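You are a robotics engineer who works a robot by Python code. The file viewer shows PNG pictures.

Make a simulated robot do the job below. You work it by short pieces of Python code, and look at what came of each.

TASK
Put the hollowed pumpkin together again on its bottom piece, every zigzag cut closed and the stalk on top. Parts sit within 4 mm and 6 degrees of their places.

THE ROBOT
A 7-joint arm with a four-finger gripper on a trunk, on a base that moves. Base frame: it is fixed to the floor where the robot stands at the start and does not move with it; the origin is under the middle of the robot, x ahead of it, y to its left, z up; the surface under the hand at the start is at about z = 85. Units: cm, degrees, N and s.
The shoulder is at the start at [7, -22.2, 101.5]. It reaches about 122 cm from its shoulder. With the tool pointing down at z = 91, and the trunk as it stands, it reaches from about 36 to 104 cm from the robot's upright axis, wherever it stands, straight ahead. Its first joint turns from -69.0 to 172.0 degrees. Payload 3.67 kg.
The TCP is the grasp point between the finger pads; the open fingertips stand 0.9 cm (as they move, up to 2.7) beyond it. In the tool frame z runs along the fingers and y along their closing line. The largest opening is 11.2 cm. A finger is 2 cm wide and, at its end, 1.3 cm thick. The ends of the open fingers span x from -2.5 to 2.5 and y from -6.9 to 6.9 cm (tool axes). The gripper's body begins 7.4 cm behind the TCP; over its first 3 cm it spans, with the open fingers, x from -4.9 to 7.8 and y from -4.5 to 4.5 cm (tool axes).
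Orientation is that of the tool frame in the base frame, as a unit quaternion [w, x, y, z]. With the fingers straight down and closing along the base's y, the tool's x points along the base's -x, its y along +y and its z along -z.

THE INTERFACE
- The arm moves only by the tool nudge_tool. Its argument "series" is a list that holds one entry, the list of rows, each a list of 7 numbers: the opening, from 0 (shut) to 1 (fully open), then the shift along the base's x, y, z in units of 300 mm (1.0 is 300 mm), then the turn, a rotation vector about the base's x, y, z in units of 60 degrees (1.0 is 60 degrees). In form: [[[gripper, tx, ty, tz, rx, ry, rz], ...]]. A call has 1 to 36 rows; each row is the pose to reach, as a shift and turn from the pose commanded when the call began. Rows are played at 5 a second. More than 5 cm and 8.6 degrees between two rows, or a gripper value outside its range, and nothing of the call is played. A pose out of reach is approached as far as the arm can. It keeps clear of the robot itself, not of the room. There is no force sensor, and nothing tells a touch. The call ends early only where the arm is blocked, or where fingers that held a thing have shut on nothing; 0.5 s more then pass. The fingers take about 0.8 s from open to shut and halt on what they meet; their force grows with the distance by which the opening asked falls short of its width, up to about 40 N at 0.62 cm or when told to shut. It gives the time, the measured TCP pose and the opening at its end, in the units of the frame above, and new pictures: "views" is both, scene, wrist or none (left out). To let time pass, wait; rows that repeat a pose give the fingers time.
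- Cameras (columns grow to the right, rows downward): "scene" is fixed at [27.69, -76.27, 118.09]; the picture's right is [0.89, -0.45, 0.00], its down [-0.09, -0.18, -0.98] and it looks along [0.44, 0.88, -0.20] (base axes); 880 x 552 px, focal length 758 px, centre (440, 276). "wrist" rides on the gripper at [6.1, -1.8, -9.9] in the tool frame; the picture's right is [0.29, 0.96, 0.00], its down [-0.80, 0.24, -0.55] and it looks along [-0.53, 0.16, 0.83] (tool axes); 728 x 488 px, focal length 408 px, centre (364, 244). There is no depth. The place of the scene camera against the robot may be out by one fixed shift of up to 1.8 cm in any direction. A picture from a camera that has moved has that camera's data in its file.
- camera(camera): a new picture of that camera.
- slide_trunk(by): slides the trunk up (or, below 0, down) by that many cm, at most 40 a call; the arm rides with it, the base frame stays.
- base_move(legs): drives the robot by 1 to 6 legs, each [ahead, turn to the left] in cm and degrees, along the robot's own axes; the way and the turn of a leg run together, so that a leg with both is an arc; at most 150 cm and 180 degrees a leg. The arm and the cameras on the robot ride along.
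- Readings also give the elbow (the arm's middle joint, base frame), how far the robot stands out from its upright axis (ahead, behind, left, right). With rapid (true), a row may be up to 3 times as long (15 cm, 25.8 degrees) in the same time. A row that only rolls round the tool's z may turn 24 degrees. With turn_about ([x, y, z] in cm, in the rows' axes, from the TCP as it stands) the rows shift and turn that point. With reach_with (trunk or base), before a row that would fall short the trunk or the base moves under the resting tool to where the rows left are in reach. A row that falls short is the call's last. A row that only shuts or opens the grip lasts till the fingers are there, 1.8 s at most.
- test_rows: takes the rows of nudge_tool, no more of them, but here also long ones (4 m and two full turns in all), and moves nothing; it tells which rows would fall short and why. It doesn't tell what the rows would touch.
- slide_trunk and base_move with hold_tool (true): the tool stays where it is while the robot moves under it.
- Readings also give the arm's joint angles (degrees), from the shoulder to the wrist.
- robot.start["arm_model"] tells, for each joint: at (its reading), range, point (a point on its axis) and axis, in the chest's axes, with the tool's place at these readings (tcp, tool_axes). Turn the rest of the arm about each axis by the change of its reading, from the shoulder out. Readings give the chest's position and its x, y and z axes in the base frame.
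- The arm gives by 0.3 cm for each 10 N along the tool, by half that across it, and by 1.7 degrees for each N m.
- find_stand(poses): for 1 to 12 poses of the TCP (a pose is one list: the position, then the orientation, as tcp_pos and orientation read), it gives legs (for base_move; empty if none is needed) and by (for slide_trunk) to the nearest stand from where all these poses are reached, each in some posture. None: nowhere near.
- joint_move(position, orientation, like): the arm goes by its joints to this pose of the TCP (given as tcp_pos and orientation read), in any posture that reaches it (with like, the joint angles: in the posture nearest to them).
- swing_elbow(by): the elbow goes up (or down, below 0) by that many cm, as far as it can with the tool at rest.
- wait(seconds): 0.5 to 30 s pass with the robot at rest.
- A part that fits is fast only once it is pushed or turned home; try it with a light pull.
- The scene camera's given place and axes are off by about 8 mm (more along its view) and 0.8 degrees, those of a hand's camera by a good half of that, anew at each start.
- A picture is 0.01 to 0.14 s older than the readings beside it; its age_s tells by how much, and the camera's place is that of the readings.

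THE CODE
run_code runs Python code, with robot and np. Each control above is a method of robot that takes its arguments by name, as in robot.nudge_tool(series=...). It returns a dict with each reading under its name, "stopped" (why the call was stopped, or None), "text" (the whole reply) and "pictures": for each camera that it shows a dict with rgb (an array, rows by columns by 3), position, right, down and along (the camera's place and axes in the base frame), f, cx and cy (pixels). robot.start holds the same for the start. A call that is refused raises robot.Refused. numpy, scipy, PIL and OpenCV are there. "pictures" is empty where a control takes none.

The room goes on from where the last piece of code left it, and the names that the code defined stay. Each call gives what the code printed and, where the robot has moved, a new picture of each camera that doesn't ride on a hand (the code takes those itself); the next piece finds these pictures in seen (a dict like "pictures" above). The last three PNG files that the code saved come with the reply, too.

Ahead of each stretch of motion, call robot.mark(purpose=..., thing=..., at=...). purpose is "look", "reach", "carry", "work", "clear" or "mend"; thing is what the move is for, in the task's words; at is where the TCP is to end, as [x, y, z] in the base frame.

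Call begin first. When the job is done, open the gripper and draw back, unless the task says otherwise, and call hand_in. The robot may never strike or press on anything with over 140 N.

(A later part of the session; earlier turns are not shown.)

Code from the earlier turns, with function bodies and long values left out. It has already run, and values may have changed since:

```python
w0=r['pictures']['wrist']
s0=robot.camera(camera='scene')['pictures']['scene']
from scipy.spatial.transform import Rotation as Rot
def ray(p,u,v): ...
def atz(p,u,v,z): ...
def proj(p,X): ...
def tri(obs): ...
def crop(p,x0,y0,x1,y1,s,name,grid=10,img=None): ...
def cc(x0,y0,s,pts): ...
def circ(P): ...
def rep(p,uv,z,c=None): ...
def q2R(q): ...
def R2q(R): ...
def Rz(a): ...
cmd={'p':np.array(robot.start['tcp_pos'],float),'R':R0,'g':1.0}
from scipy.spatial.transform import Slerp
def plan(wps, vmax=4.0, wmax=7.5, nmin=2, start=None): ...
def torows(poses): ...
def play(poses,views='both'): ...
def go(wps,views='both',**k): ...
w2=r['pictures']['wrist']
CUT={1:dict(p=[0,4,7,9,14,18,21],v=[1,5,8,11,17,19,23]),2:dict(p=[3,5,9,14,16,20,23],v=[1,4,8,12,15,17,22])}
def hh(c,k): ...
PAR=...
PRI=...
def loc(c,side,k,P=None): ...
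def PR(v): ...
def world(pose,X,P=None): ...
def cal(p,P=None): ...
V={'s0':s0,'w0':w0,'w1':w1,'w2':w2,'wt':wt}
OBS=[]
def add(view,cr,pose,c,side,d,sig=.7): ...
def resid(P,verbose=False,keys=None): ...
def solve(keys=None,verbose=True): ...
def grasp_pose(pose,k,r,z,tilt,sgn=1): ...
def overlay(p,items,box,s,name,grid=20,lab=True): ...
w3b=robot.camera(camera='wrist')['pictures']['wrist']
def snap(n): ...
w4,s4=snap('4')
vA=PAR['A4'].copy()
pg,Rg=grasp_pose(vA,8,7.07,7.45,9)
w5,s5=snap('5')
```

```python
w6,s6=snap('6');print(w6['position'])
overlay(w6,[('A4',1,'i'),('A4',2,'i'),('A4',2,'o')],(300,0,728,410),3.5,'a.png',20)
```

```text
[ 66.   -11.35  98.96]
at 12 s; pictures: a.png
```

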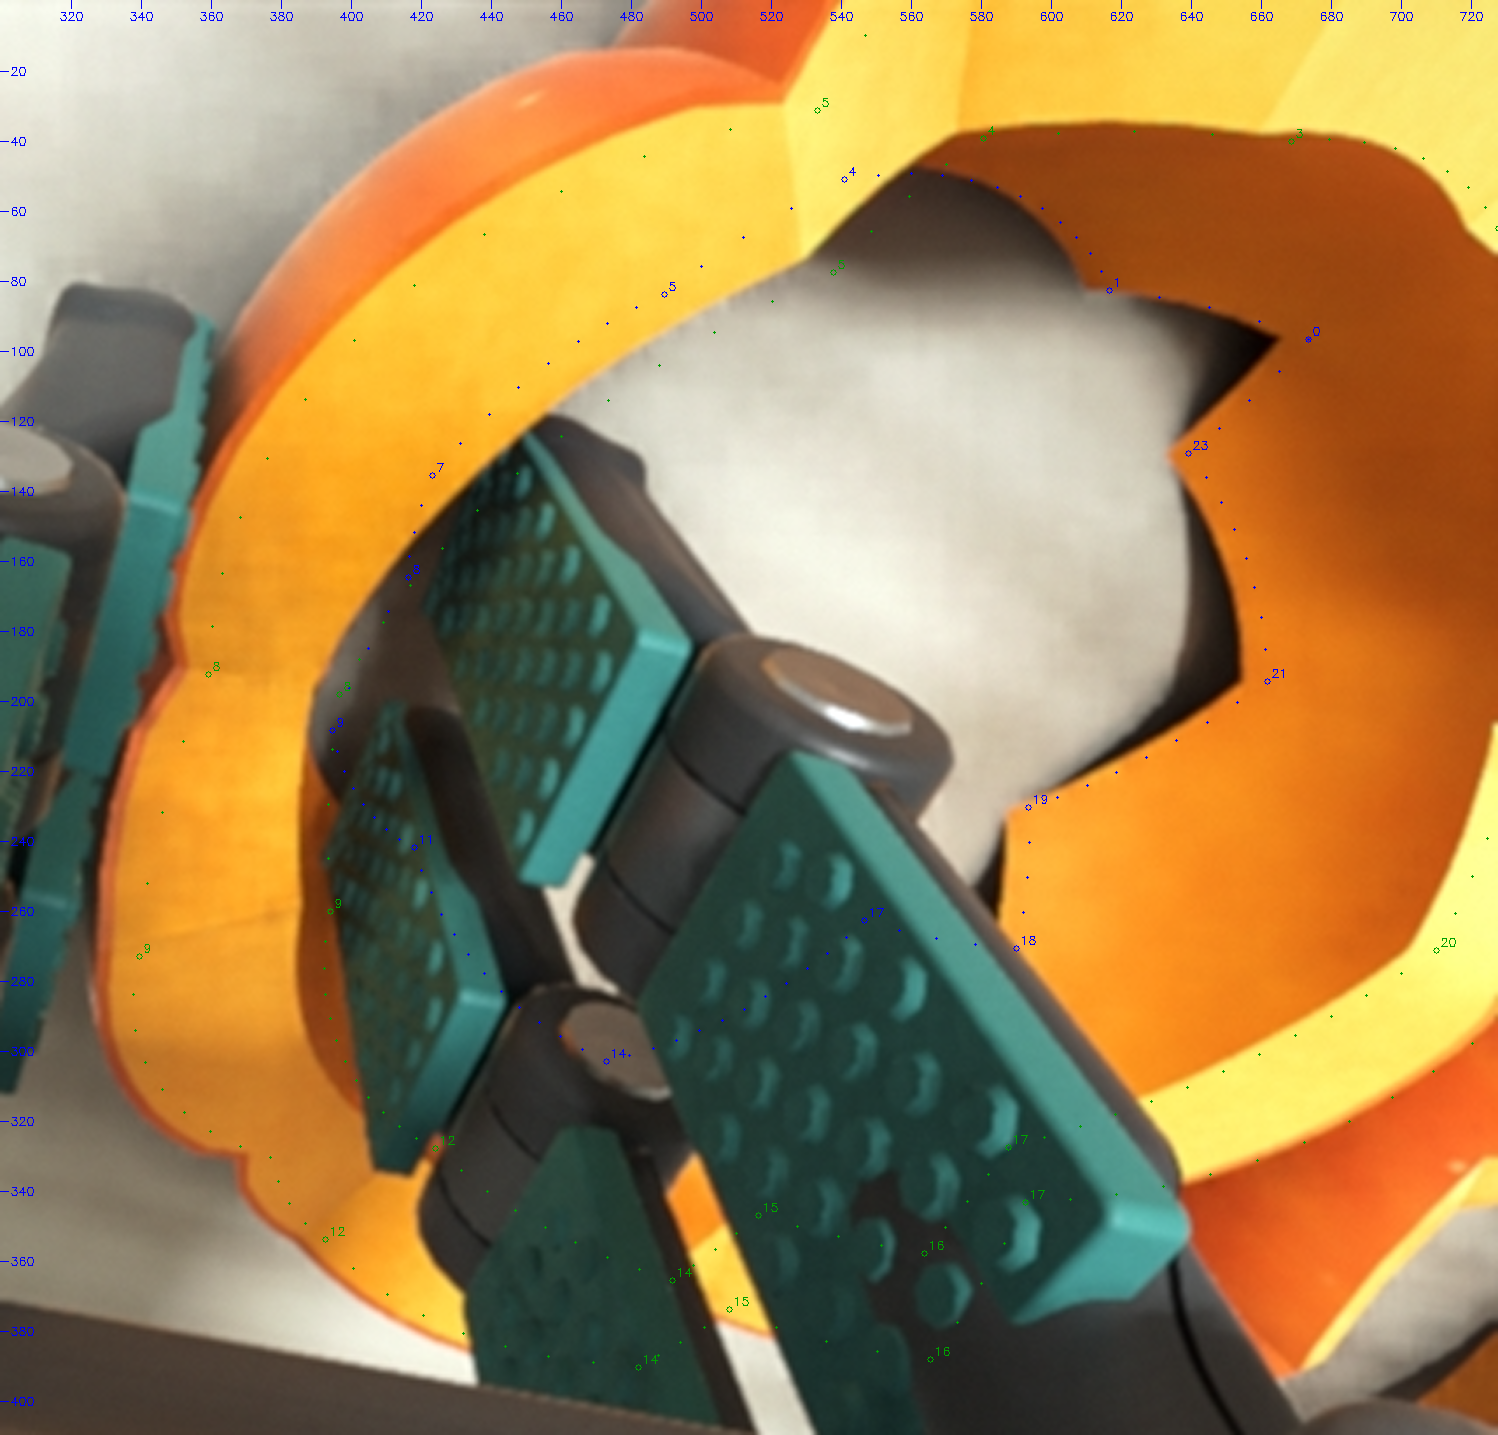

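```python
PAR['A6']=PAR['A4'].copy()
add('w6',(300,0,3.5),'A6',1,'i',{1:(1084,288),0:(1282,337),23:(1166,455),21:(1243,681),19:(1005,811)})
add('w6',(300,0,3.5),'A6',2,'i',{5:(806,259),4:(959,132),3:(1265,134),20:(1410,950),8:(315,690),9:(300,907)})
add('w6',(300,0,3.5),'A6',2,'o',{5:(783,103),8:(186,668),11:(246,1152)})
solve(['A6'],['A6'])
def inhand(v,p,R):
    # pose of the piece in the tool frame
    return R.inv().apply(v[:3]-p),R.inv()*PR(v)
def tool_for(H,pos,Rp):
    R=Rp*H[1].inv();return np.asarray(pos)-R.apply(H[0]),R
def carry_plan(H,wps,g=0,**k):
    st=dict(p=cmd['p']+cmd['R'].apply(H[0]),R=cmd['R']*H[1],g=g)
    return [(*tool_for(H,p,R),g) for p,R,_ in plan([(p,R,g) for p,R in wps],start=st,**k)]
H=inhand(PAR['A6'],cmd['p'],cmd['R'])
a=PAR['A6'];b=PAR['bot']
ps=carry_plan(H,[(a[:3]+[.3,.1,2.5],PR(a)),(a[:3]+[0,0,6.5],Rz(a[5]-20)),((a[:3]+b[:3])/2+[0,0,5.6],Rz((a[5]+b[5])/2-10)),(b[:3]+[0,0,3],Rz(b[5]))],vmax=2.2,wmax=7.8)
for p,R,g in ps: print(p.round(1),end=' ')
print(robot.test_rows(series=[torows(ps)])['text'])
robot.mark(purpose='carry',thing='lowest ring of the pumpkin',at=(ps[-1][0]-[0,0,3]).tolist())
r=play(ps,'none')
```

```text
w6 A6 1 i rms 0.51 {}
w6 A6 2 i rms 0.61 {}
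w6 A6 2 o rms 0.97 {}
A6 [ 69.9   -0.11  81.89  -0.23   0.11 161.18] +- [0.02 0.02 0.02 0.11 0.15 0.07]
[71.4 -6.7 90.3] [71.5 -6.7 92. ] [70.5 -6.8 94. ] [69.4 -6.9 95.6] [68.3 -6.8 96. ] [66.9 -6.8 96.1] [65.3 -6.7 96.2] [63.5 -6.6 96.3] [61.7 -6.4 96.4] [60.  -6.2 96.5] [58.3 -5.9 96.5] [56.8 -5.5 96.5] [55.5 -5.  96.5] [54.5 -4.4 96.5] [53.5 -3.9 96.5] [52.7 -3.3 96.4] [52.  -2.8 96.2] [51.4 -2.3 96.1] [50.9 -1.8 95.9] [50.5 -1.4 95.7] [50.3 -1.2 95.6] [50.2 -1.1 95.5] every row is in reach
log 6 rows 22 stopped None tcp [50.41, -1.04, 95.47] err [ 0.17  0.03 -0.02] [ 0.1  -0.08  0.28] w 2.63 q [127.7, 29.7, 73.2, 128.8, 112.1, 80.5, 50.1] elbow [44.91, -44.58, 129.08]
at 17 s; pictures: scene
```

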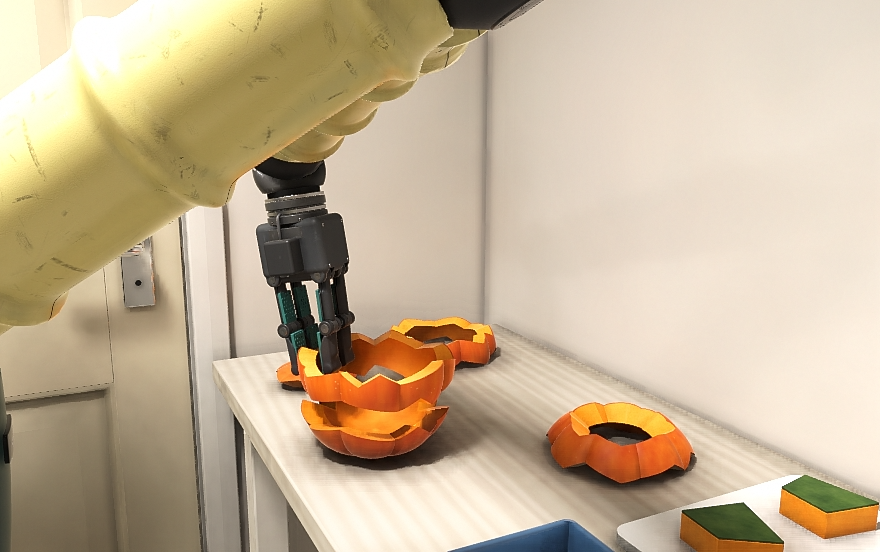

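```python
w7,s7=snap('7');print(w7['position'])
def vec(pos,R):
    z=R.apply([0,0,1]);ax=np.cross([0,0,1],z);t=ax/max(np.linalg.norm(ax),1e-9)*np.arccos(np.clip(z[2],-1,1))
    y=(Rot.from_rotvec(t).inv()*R).as_rotvec(degrees=True)[2]
    return np.r_[pos,np.degrees(t[:2]),y]
def held(H): return vec(cmd['p']+cmd['R'].apply(H[0]),cmd['R']*H[1])
PAR['A7']=held(H)
overlay(w7,[('A7',1,'i'),('A7',2,'i'),('A7',2,'o'),('bot',1,'i'),('bot',1,'o')],(300,0,728,410),3.5,'a.png',20)
crop(w7,0,0,728,488,2,'b.png',50)
overlay(s7,[('A7',1,'o'),('bot',1,'i'),('bot',1,'o')],(270,330,480,470),7,'c.png',20)
```

```text
[ 52.75   5.42 105.13]
at 17 s; pictures: a.png, b.png, c.png
```

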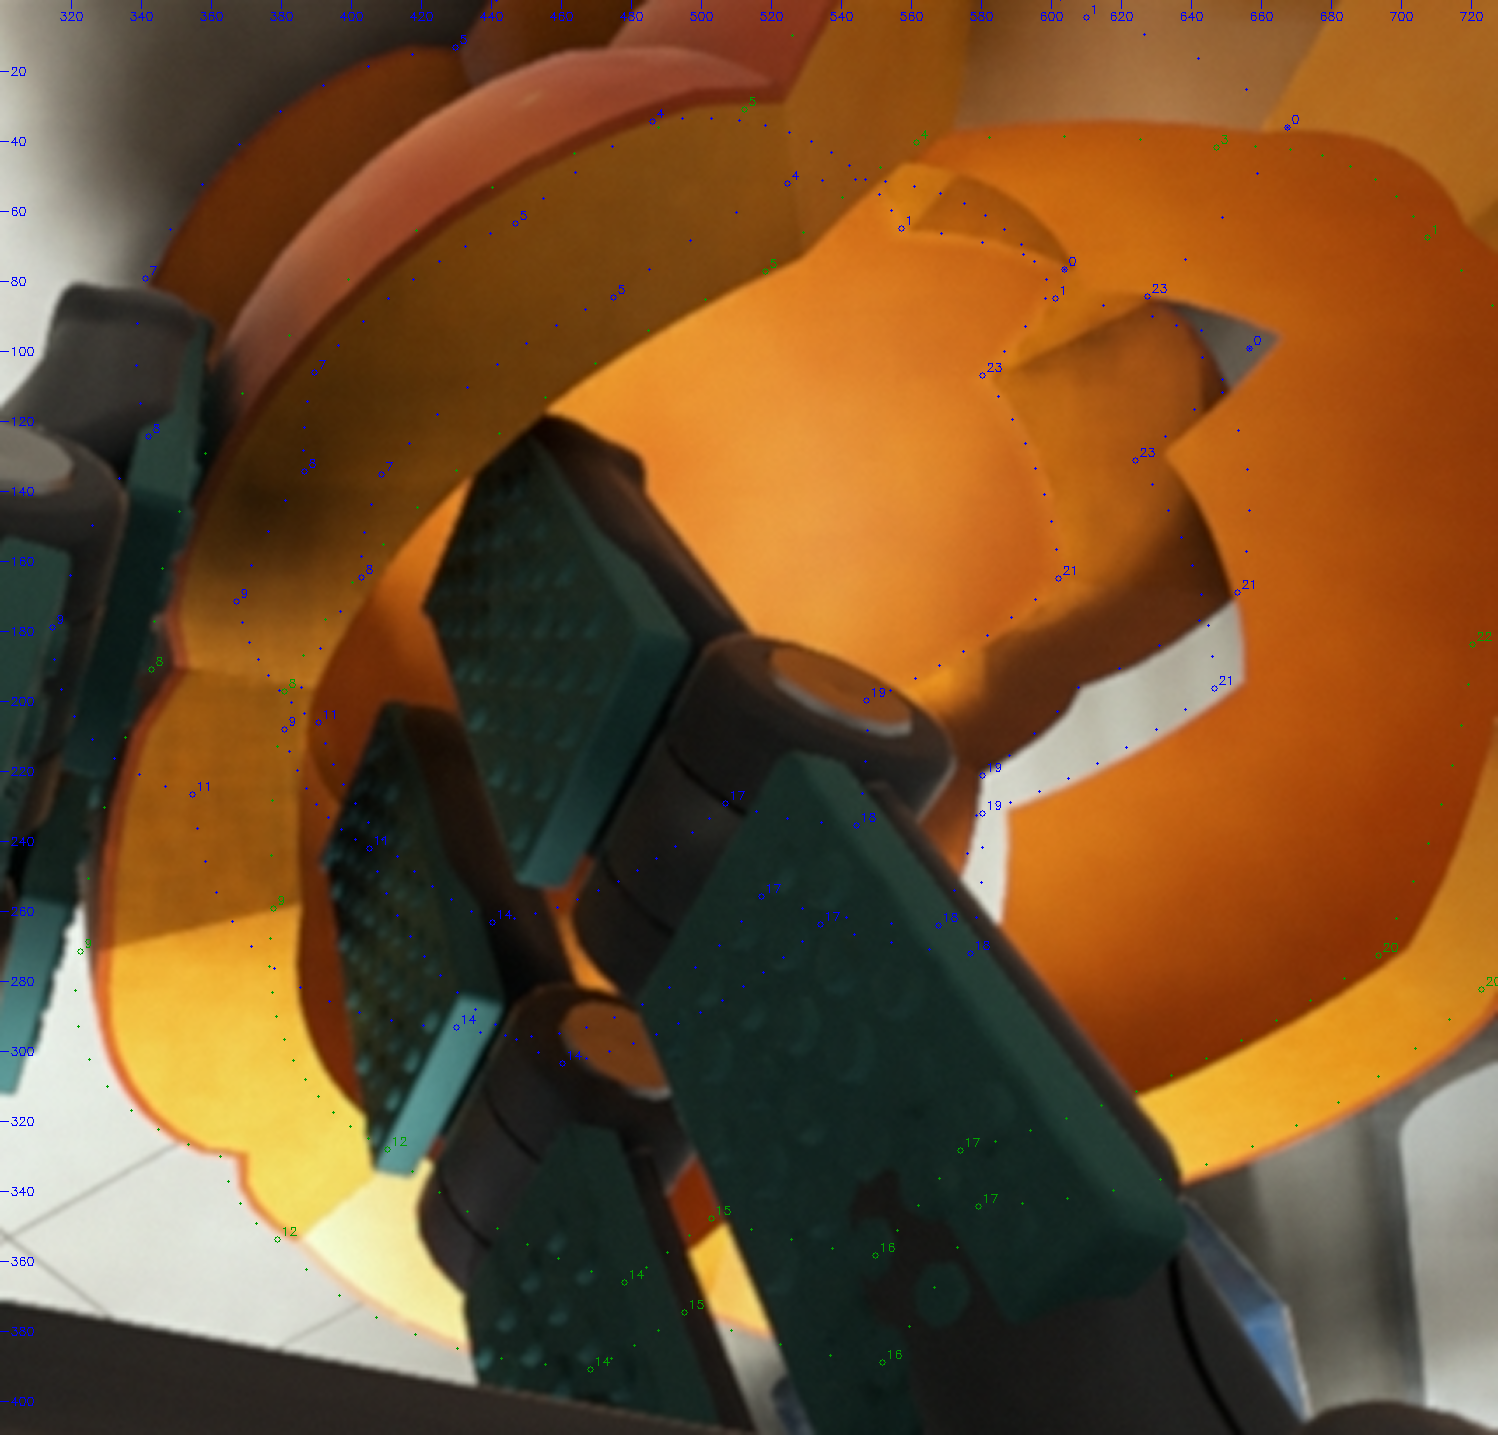

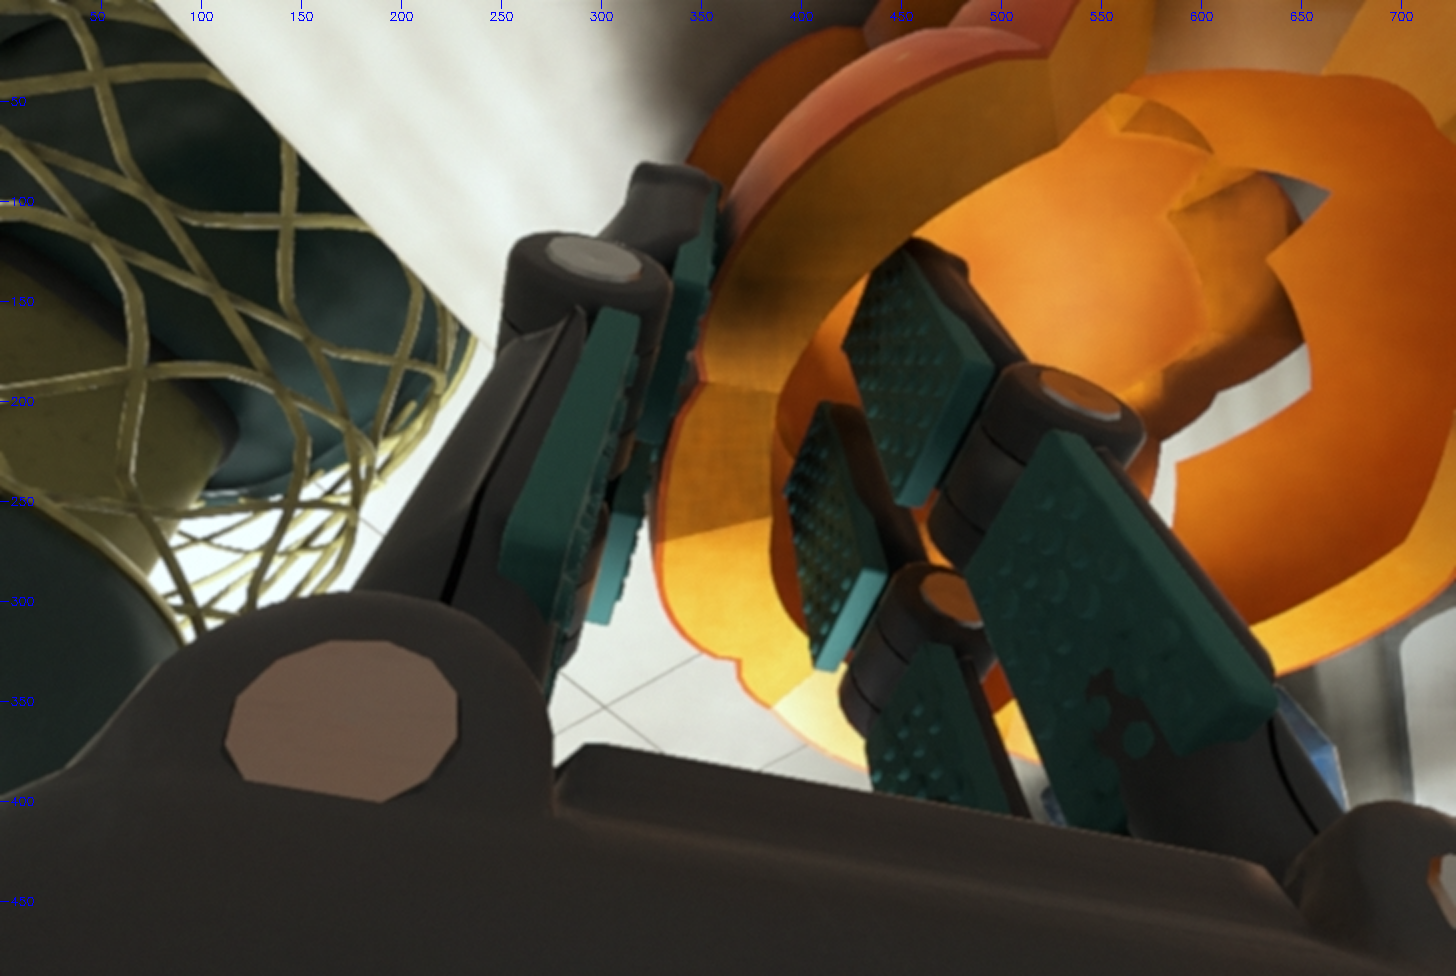

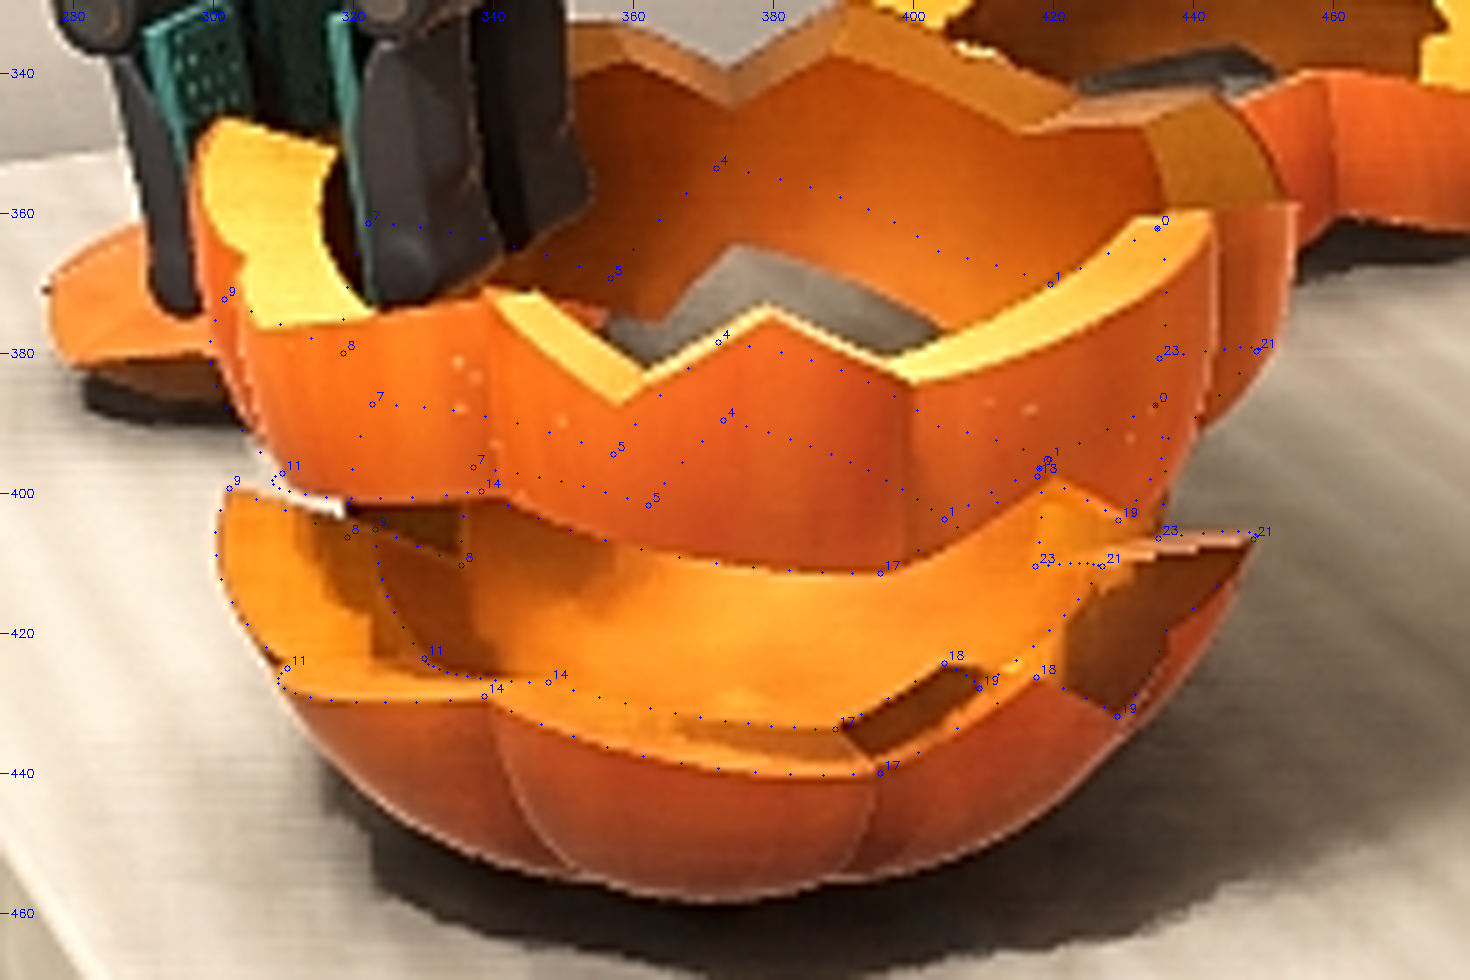

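```python
_cal0=cal
def cal(p,P=None):
    P=P or PAR;c=_cal0(p,P);n=p.get('name')
    if n and 'd'+n in P:
        d=P['d'+n];R=Rot.from_rotvec(d[3:],degrees=True)
        c.update(position=c['position']+d[:3],right=R.apply(c['right']),down=R.apply(c['down']),along=R.apply(c['along']))
    return c
def jitter(n,s=.07,a=.15):
    V[n]['name']=n;PAR['d'+n]=np.zeros(6);PRI['d'+n]=(np.zeros(6),np.array([s]*3+[a]*3))
for n in('w0','w1','w2','w4','w6','w7','w3b','w5'): jitter(n)
for o in [o for o in OBS if o[0]=='w6']: OBS.append(('w7','A7')+o[2:])
add('w7',(300,0,3.5),'bot',1,'i',{1:(908,230),23:(987,378)},1.2)
add('w7',(300,0,3.5),'bot',1,'o',{19:(982,768),20:(1080,688),5:(462,48),23:(1156,298)},1.2)
add('s7',(270,330,7),'A7',1,'o',{14:(503,497),17:(905,573),18:(1058,478),19:(1150,532)})
add('s7',(270,330,7),'A7',1,'i',{4:(733,244)})
add('s7',(270,330,7),'A7',2,'o',{15:(620,405),16:(768,318),17:(908,385),14:(485,290),12:(258,328),20:(1212,212),22:(1298,206),9:(218,118),4:(730,68),23:(1215,95)})
add('s7',(270,330,7),'A7',2,'i',{4:(733,108),3:(840,54),1:(1030,132),23:(1143,126),9:(335,150),14:(535,291),5:(625,63)})
solve(verbose=['A7','bot'])
```

```text
w1 bot 1 i rms 0.47 {}
w1 bot 1 o rms 0.35 {}
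s0 bot 1 o rms 0.69 {17: [2.5, -0.2]}
s0 bot 1 i rms 1.06 {19: [-3.7, 2.6]}
w7 A7 1 i rms 0.44 {}
w7 A7 2 i rms 0.31 {}
w7 A7 2 o rms 0.57 {}
w7 bot 1 i rms 0.51 {}
w7 bot 1 o rms 0.98 {19: [0.8, 2.0]}
s7 A7 1 o rms 0.78 {}
s7 A7 1 i rms 0.39 {}
s7 A7 2 o rms 0.60 {}
s7 A7 2 i rms 0.54 {}
cut1 [4.83 3.2  5.63 4.19 7.43 3.38 7.91 4.73 0.56 0.05] +- [0.03 0.13 0.03 0.13 0.04 0.14 0.04 0.13 0.03 0.04]
cut2 [6.33 6.24 6.31 7.22 8.11 6.39 8.07 7.6  0.56 0.08] +- [0.03 0.12 0.03 0.12 0.04 0.12 0.04 0.12 0.02 0.03]
bot [54.69 -6.23 85.   -0.03 -0.29 10.6 ] +- [0.06 0.07 0.01 0.22 0.23 0.19]
A [ 77.35   0.53  81.96  -0.    -0.01 145.17] +- [0.13 0.1  0.07 0.19 0.18 0.2 ]
wc [-0.49  0.35  0.48 -0.5  -0.05  0.24] +- [0.05 0.04 0.04 0.15 0.18 0.14]
sc [ 0.02 -0.36 -1.21  0.23 -0.32 -0.18] +- [0.29 0.26 0.4  0.16 0.19 0.16]
stalk [55.12 16.08 90.89] +- [0.11 0.15 0.15]
A4 [ 69.81   0.14  81.84   0.04   0.22 161.56] +- [0.11 0.11 0.1  0.34 0.31 0.26]
A6 [ 69.91  -0.13  81.81  -0.21   0.04 161.06] +- [0.1  0.1  0.11 0.25 0.25 0.23]
A7 [54.94 -6.31 87.94  0.07 -0.01 10.73] +- [0.06 0.07 0.03 0.18 0.17 0.19]
dw0 [ 0.02 -0.    0.01 -0.01 -0.06  0.  ] +- [0.07 0.07 0.07 0.15 0.14 0.15]
dw1 [-0.    0.02  0.01  0.    0.02  0.04] +- [0.06 0.06 0.06 0.12 0.11 0.11]
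dw2 [-0.03 -0.01  0.03  0.06  0.04  0.01] +- [0.07 0.06 0.06 0.13 0.13 0.12]
dw4 [-0. -0.  0. -0. -0.  0.] +- [0.07 0.07 0.07 0.15 0.15 0.15]
dw6 [-0. -0. -0.  0.  0.  0.] +- [0.07 0.07 0.07 0.15 0.15 0.15]
dw7 [ 0.01 -0.01 -0.06 -0.    0.03 -0.  ] +- [0.05 0.06 0.06 0.14 0.14 0.12]
dw3b [0. 0. 0. 0. 0. 0.] +- [0.07 0.07 0.07 0.15 0.15 0.15]
dw5 [0. 0. 0. 0. 0. 0.] +- [0.07 0.07 0.07 0.15 0.15 0.15]
at 17 s; pictures: none, as the robot has not moved
```

```python
def lower(cur,tgt,dz=0.,fr=(.15,.42,.68,.86,.96,1.),lat=(.5,.9,1,1,1,1)):
    H=inhand(cur,cmd['p'],cmd['R']);sl=Slerp([0,1],Rot.concatenate([PR(cur),PR(tgt)]));d=tgt[:3]+[0,0,dz]-cur[:3]
    return [(*tool_for(H,cur[:3]+d*[l,l,f],sl(l)),cmd['g']) for f,l in zip(fr,lat)]
t=PAR['bot'].copy();t[3:5]=0
ps=lower(PAR['A7'],t,0.02)
robot.mark(purpose='carry',thing='lowest ring of the pumpkin',at=ps[-1][0].tolist())
r=play(ps,'none')
```

```text
log 7 rows 6 stopped None tcp [50.27, -1.16, 92.53] err [ 0.27 -0.2  -0.03] [-0.15  0.12 -0.1 ] w 2.63 q [126.3, 28.8, 71.3, 129.8, 109.7, 78.7, 52.1] elbow [45.99, -44.1, 128.61]
at 18 s; pictures: scene
```

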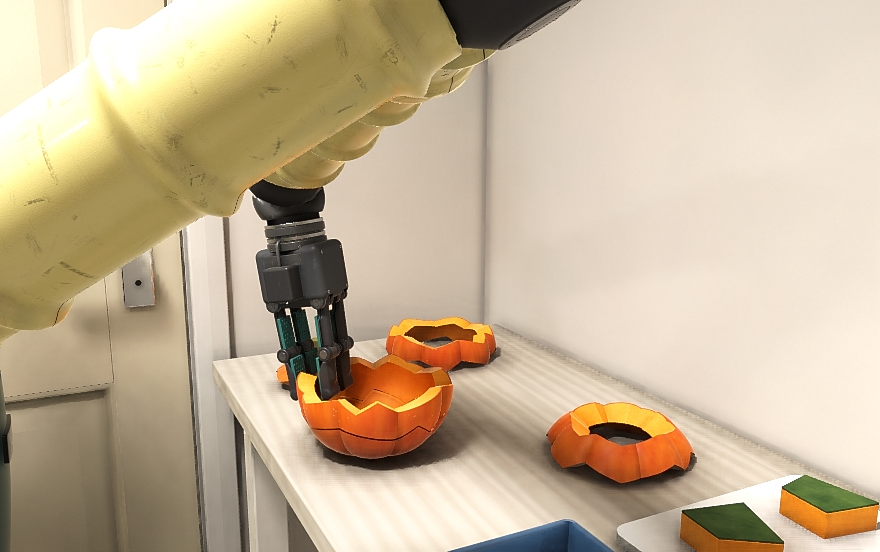

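```python
w8,s8=snap('8');print(w8['position']-w7['position'])
crop(w8,300,0,728,410,3,'a.png',20)
crop(s8,270,340,480,470,7,'b.png',20)
overlay(s8,[('bot',1,'o'),('bot',2,'i'),('bot',2,'o')],(270,340,480,470),7,'c.png',20)
```

```text
[-0.09  0.06 -3.04]
at 18 s; pictures: a.png, b.png, c.png
```

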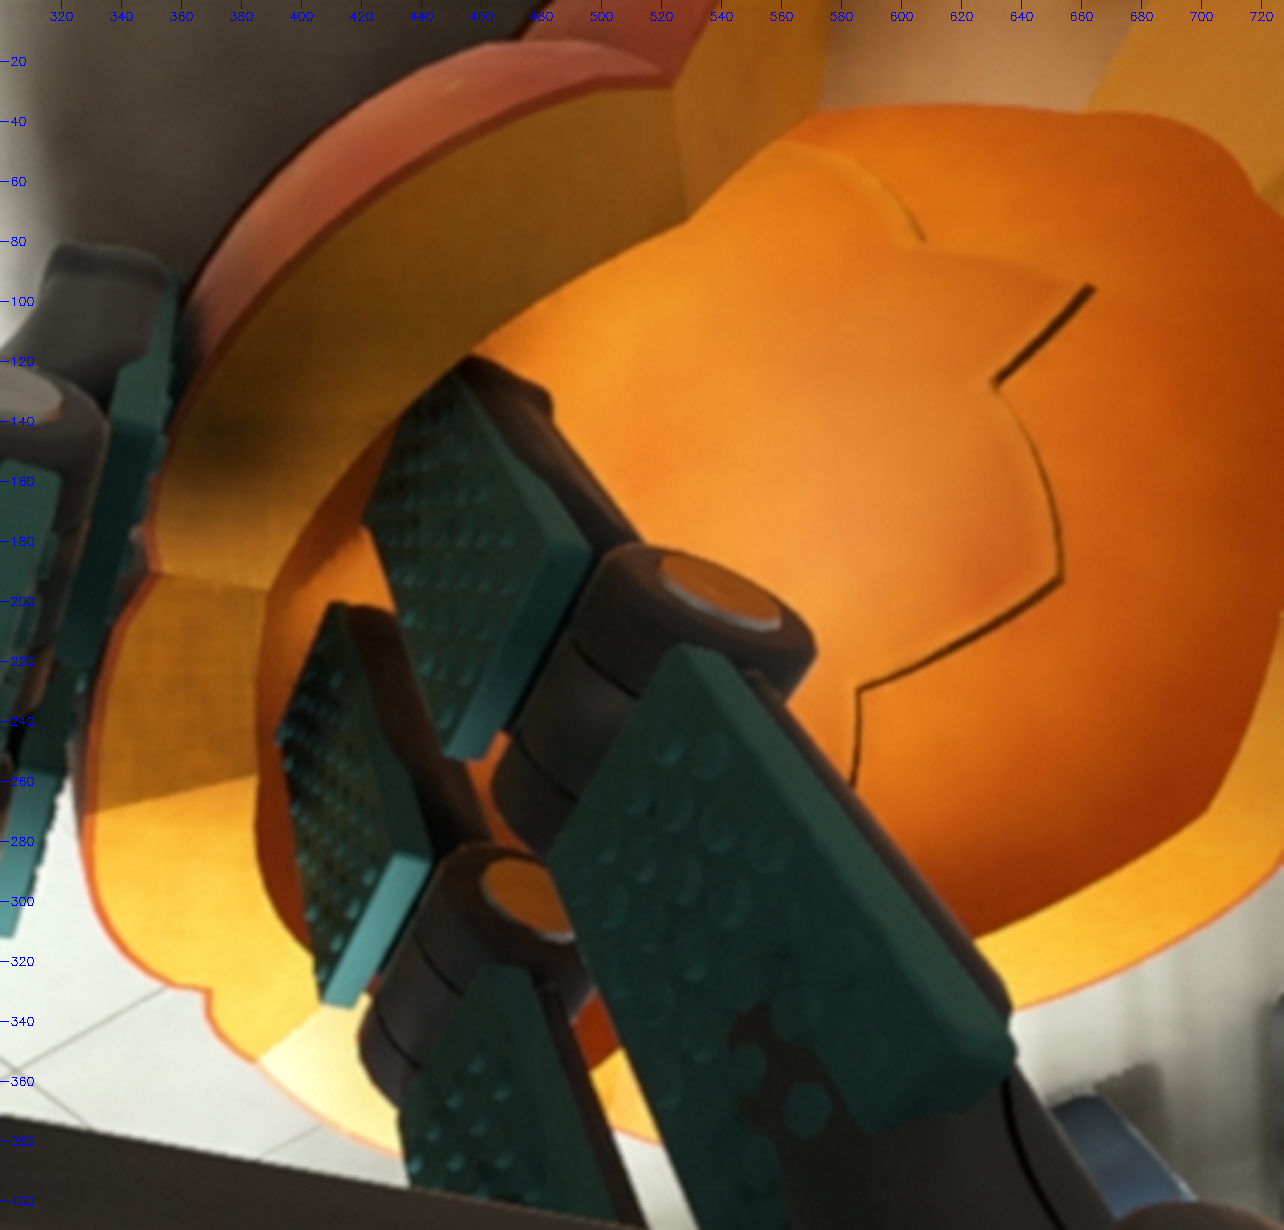

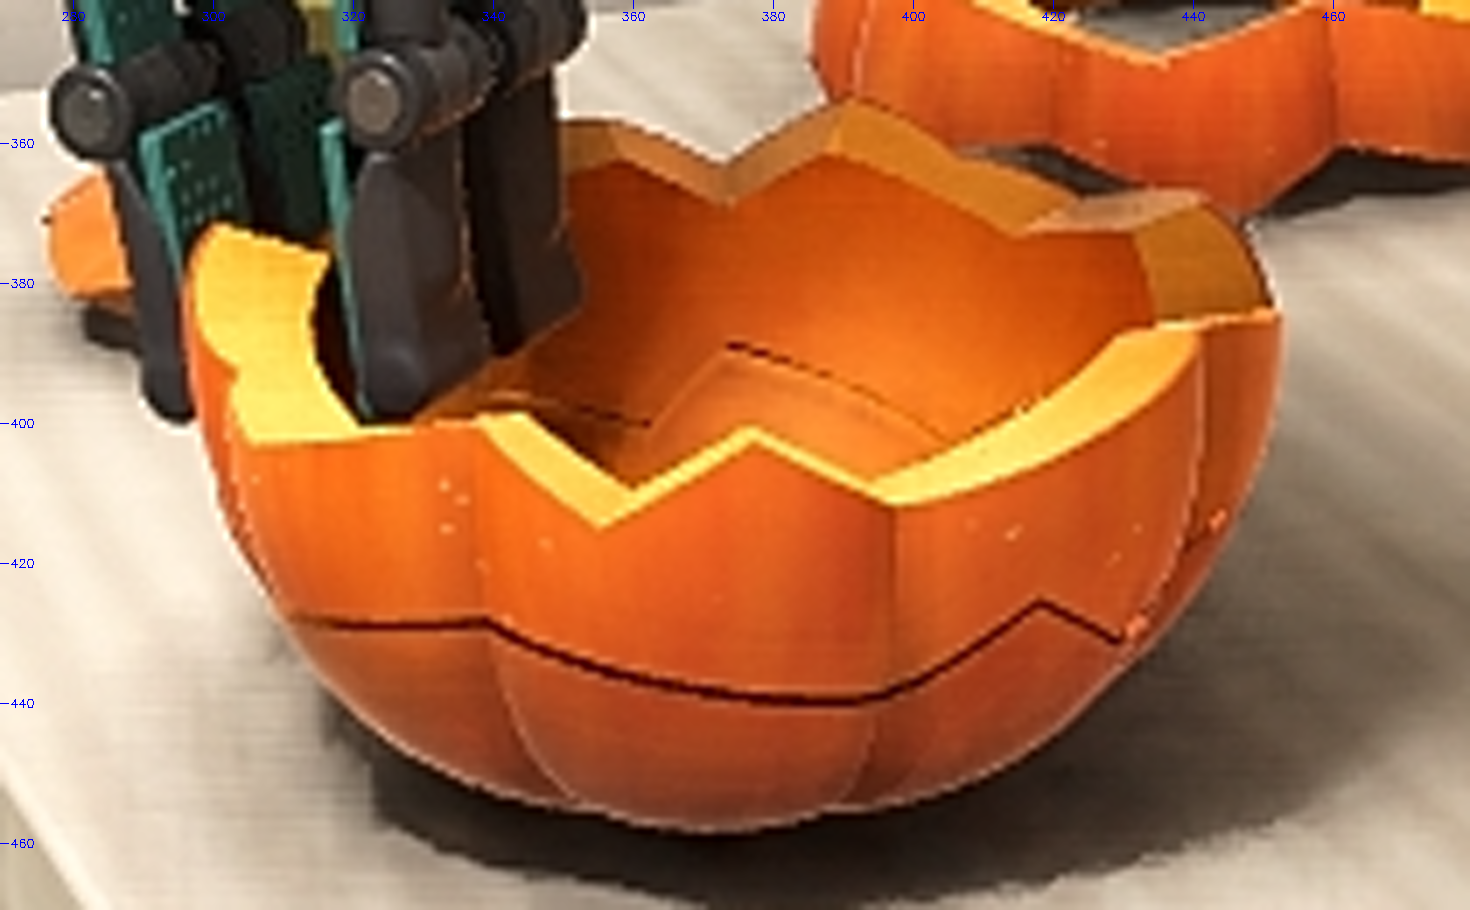

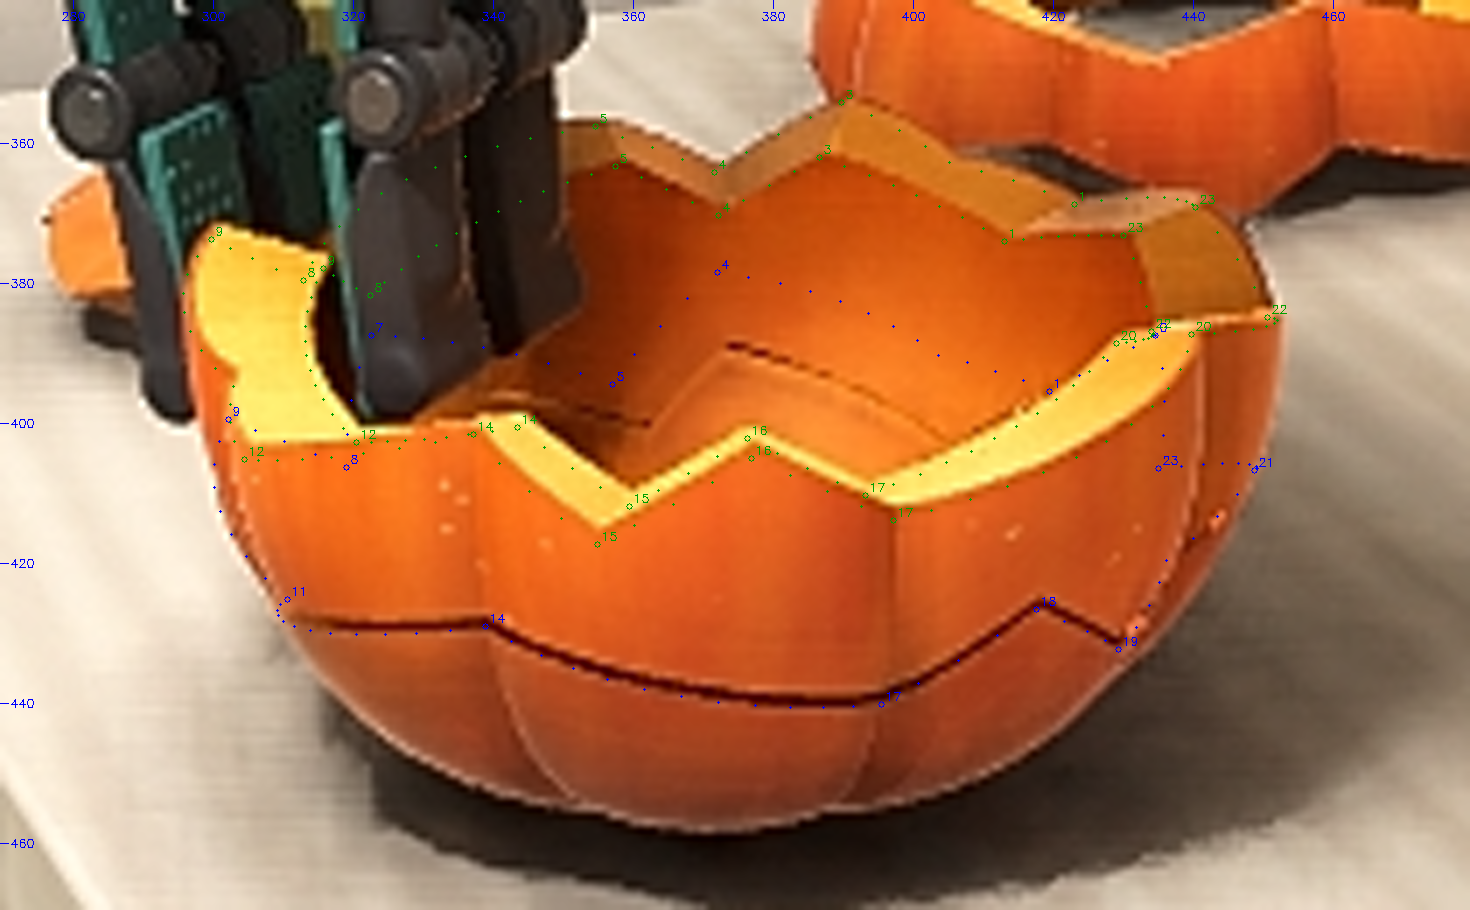

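```python
def repk(p,uv,z,c,yaw):
    P=np.array([atz(cal(p),u,v,z) for u,v in uv]);d=P[:,:2]-c
    print('r',np.hypot(*d.T).round(2),'k',((np.degrees(np.arctan2(d[:,1],d[:,0]))-yaw)%360/15).round(1))
PAR['B']=np.array([75,20,78.8,0,0,278.]);PRI['B']=(PAR['B'].copy(),np.array([9,9,.15,.7,.7,99]))
add('s0',(375,305,12),'B',2,'o',{17:(225,675),20:(540,668),22:(880,795),16:(125,515)})
add('s0',(375,305,12),'B',2,'i',{9:(860,375)})
add('w2',(515,70,5),'B',2,'o',{22:(233,345),23:(197,516),20:(568,197)},1.5)
solve(['B'],['B'])
b=PAR['B']
repk(w0,cc(140,0,4,[(652,895),(678,952),(722,960),(720,1022),(598,1175),(462,1155),(425,1135),(395,1105),(362,1058),(368,995),(405,900),(540,893)]),88.4,b[:2],b[5])
repk(w0,cc(140,0,4,[(690,853),(728,932),(775,950),(790,1030),(612,1235),(428,1215),(375,1165),(345,1135),(298,1072),(298,992),(350,858),(535,843)]),89,b[:2],b[5])
repk(s0,cc(375,305,12,[(220,243),(350,168),(990,135),(1290,228),(1358,240),(1315,338),(985,422),(310,360)]),89.6,b[:2],b[5])
repk(s0,cc(375,305,12,[(175,370),(275,255),(730,190),(1150,222),(1400,358),(1310,457),(735,530)]),88.5,b[:2],b[5])
overlay(s8,[('B',2,'i'),('B',2,'o')],(375,305,510,380),12,'a.png',10)
crop(w0,195,175,360,320,8,'b.png',10);
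```

```text
s0 B 2 o rms 0.61 {}
s0 B 2 i rms 0.31 {}
w2 B 2 o rms 0.88 {}
B [ 75.22  19.43  78.88  -0.04  -0.39 280.69] +- [0.09 0.13 0.07 0.46 0.51 0.45]
r [5.94 5.05 5.96 5.2  5.45 5.42 5.45 5.34 5.4  4.96 5.57 4.83] k [15.9 14.7 14.1 12.7  7.1  4.2  3.3  2.3  1.  23.3 20.7 18. ]
r [7.99 6.88 7.67 7.26 7.41 7.67 7.   6.92 7.08 6.74 7.52 6.74] k [15.9 14.7 14.1 12.7  7.1  4.2  3.   2.2  0.9 23.3 20.6 18. ]
r [7.07 6.79 6.05 6.17 6.92 7.38 7.98 7.68] k [15.5 13.3  7.9  4.1  3.7  1.3 22.6 18.3]
r [7.71 7.52 6.94 7.   7.43 8.04 8.34] k [16.4 13.6 10.   6.8  3.   0.8 21.2]
at 18 s; pictures: a.png, b.png
```

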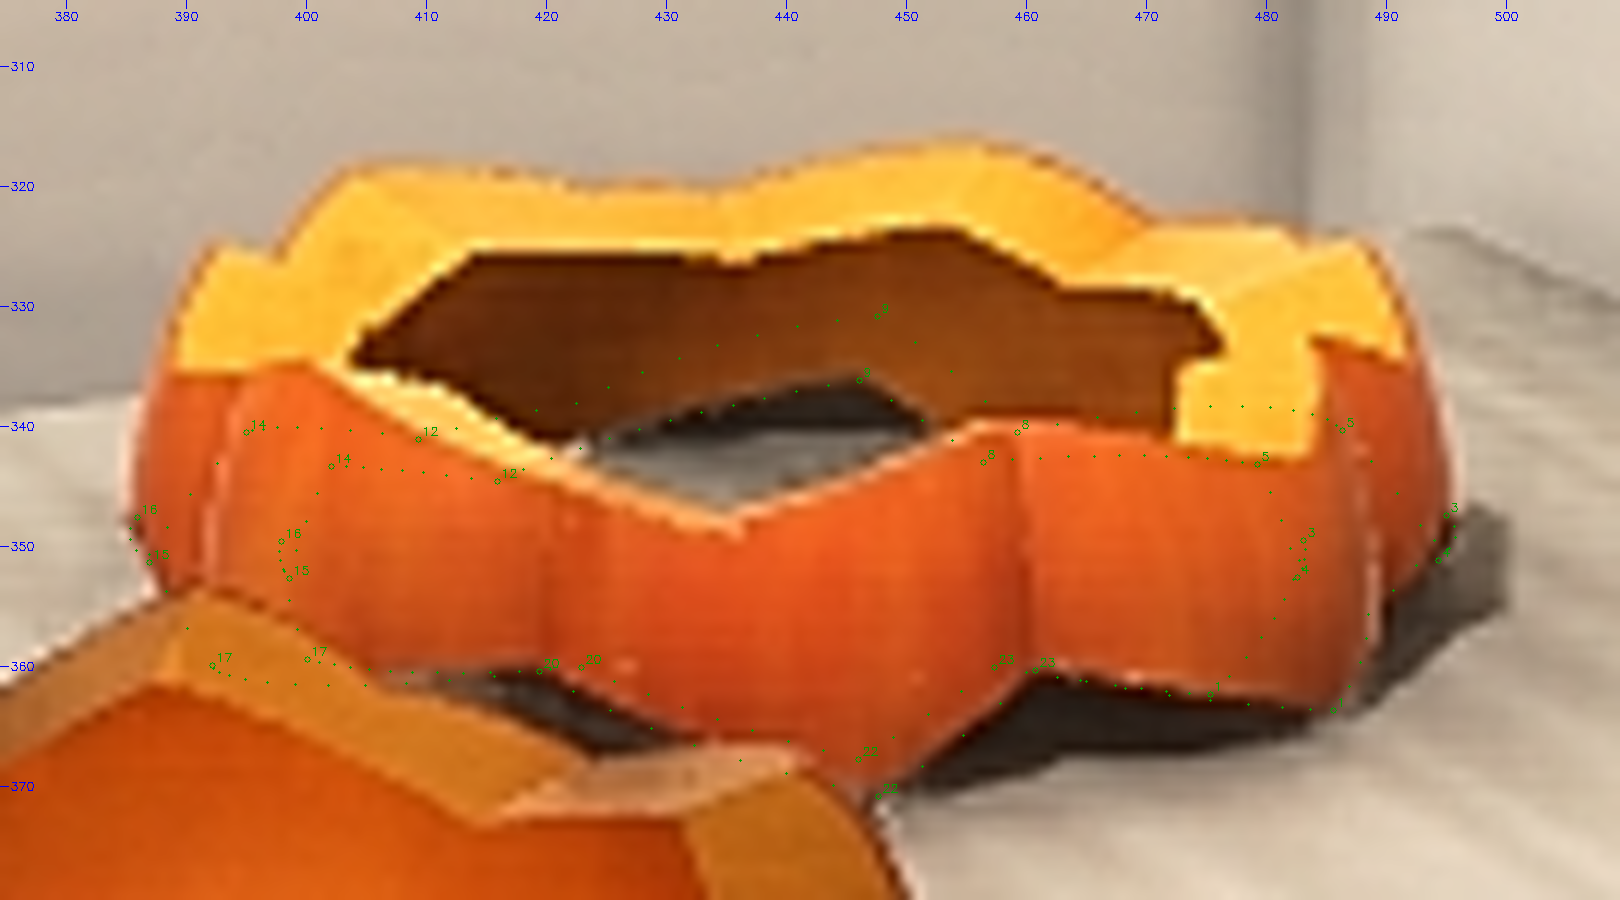

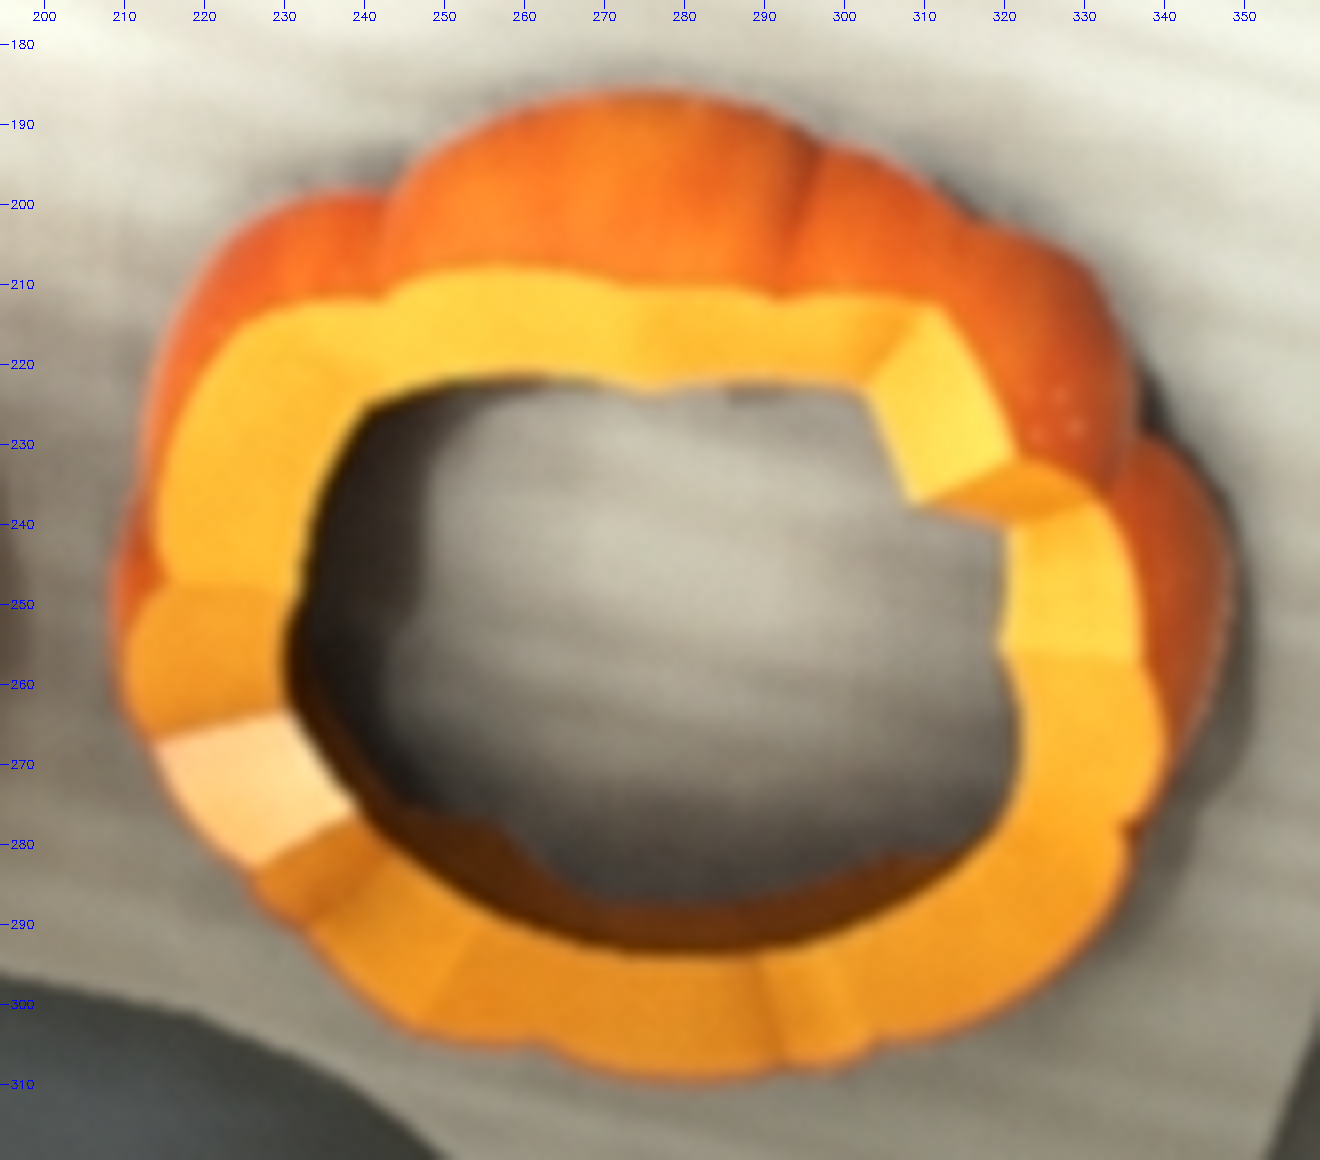

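```python
CUT[3]=dict(p=[2,4,8,13,15,18,23],v=[1,3,7,10,14,16,21])
PAR['cut3']=np.array([5.7,9.1,5,10.,7.8,9.6,7.1,10.7,.5,.1])
add('s8',(375,305,12),'B',2,'o',{23:(1035,673),1:(1340,712)})
add('w0',(195,175,8),'B',3,'i',{16:(862,395),15:(910,503),14:(1005,525),13:(997,648),7:(762,955),4:(478,915),3:(395,850),2:(360,812),1:(287,710),23:(302,590),21:(368,405),18:(648,395)})
add('w0',(195,175,8),'B',3,'o',{16:(937,303),15:(1017,460),14:(1100,500),13:(1143,660),11:(1120,825),7:(785,1068),4:(420,1030),3:(300,922),2:(255,868),1:(155,745),23:(165,583),20:(385,300),17:(780,298)})
add('s8',(375,305,12),'B',3,'o',{15:(218,243),13:(350,166),4:(1358,240),2:(1312,336),18:(310,360),16:(172,372),14:(275,255),7:(1150,225),3:(1403,360),1:(1312,458),21:(737,532)})
add('s8',(375,305,12),'B',3,'i',{13:(472,253),10:(735,263),8:(955,228),7:(1062,287),2:(1177,368),1:(1175,440),3:(1228,352)})
add('w2',(515,70,5),'B',3,'i',{21:(527,425),18:(905,368)})
add('w2',(515,70,5),'B',3,'o',{21:(478,327),20:(660,283),23:(335,605)})
add('w4',(280,0,3.5),'B',3,'o',{21:(1338,650),20:(1480,612)})
add('w4',(280,0,3.5),'B',3,'i',{21:(1358,706)})
add('w4',(280,0,3.5),'B',2,'o',{20:(1383,526)})
PAR['C']=np.array([76.5,-19.5,75.4,0,0,85.]);PRI['C']=(PAR['C'].copy(),np.array([9,9,9,.7,.7,99]))
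add('s0',(535,390,9),'C',3,'o',{7:(255,702),10:(780,840),14:(1348,720),4:(115,398),8:(452,655),13:(1258,672),15:(1405,560)})
solve(['B','cut3','C','dw0','dw4'],['B','C'])
c=PAR['C']
repk(s0,cc(535,390,9,[(320,205),(345,195),(622,138),(820,110),(1085,200),(1265,345),(1150,395),(780,503),(545,395),(402,412)]),88.9,c[:2],c[5])
repk(s0,cc(535,390,9,[(480,355),(487,330),(652,288),(810,295),(960,345),(1055,425)]),87.0,c[:2],c[5])
overlay(w4,[('C',3,'o')],(0,10,200,330),4,'a.png')
overlay(w3b,[('C',3,'o')],(0,0,220,320),4,'b.png')
overlay(w2,[('C',3,'o')],(0,0,240,210),5,'c.png')
```

```text
s0 B 2 o rms 0.69 {}
s0 B 2 i rms 0.11 {}
w2 B 2 o rms 0.91 {}
s8 B 2 o rms 0.25 {}
w0 B 3 i rms 0.45 {}
w0 B 3 o rms 0.57 {}
s8 B 3 o rms 1.07 {14: [-0.4, 3.4], 21: [-3.0, 0.1]}
s8 B 3 i rms 1.34 {1: [-0.7, 1.9], 3: [1.9, 3.9]}
w2 B 3 i rms 0.59 {}
w2 B 3 o rms 0.99 {23: [0.5, 2.3]}
w4 B 3 o rms 0.59 {}
w4 B 3 i rms 0.33 {}
w4 B 2 o rms 1.22 {}
s0 C 3 o rms 0.24 {}
B [ 75.25  19.5   78.91   0.39  -0.36 280.6 ] +- [0.05 0.06 0.04 0.23 0.22 0.16]
cut3 [ 5.64  8.99  5.07  9.74  7.61  9.4   7.17 10.47  0.44  0.12] +- [0.03 0.05 0.03 0.05 0.03 0.05 0.03 0.05 0.03 0.04]
C [ 76.08 -19.83  76.48   0.12  -0.28  83.45] +- [0.31 0.34 0.2  0.46 0.43 0.56]
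dw0 [ 0.03 -0.04 -0.07 -0.15  0.08 -0.15] +- [0.06 0.06 0.07 0.11 0.08 0.12]
dw4 [-0.03  0.06  0.05  0.15 -0.03  0.09] +- [0.06 0.07 0.07 0.12 0.14 0.13]
r [5.13 4.98 4.5  5.77 5.06 5.52 4.77 6.18 4.47 6.01] k [ 2.9  2.6 23.2 21.3 18.6 15.4 13.9 10.   7.8  7.2]
r [3.55 3.95 4.44 4.56 4.12 3.61] k [ 1.9  1.2 22.8 21.2 19.4 17.1]
at 18 s; pictures: a.png, b.png, c.png
```

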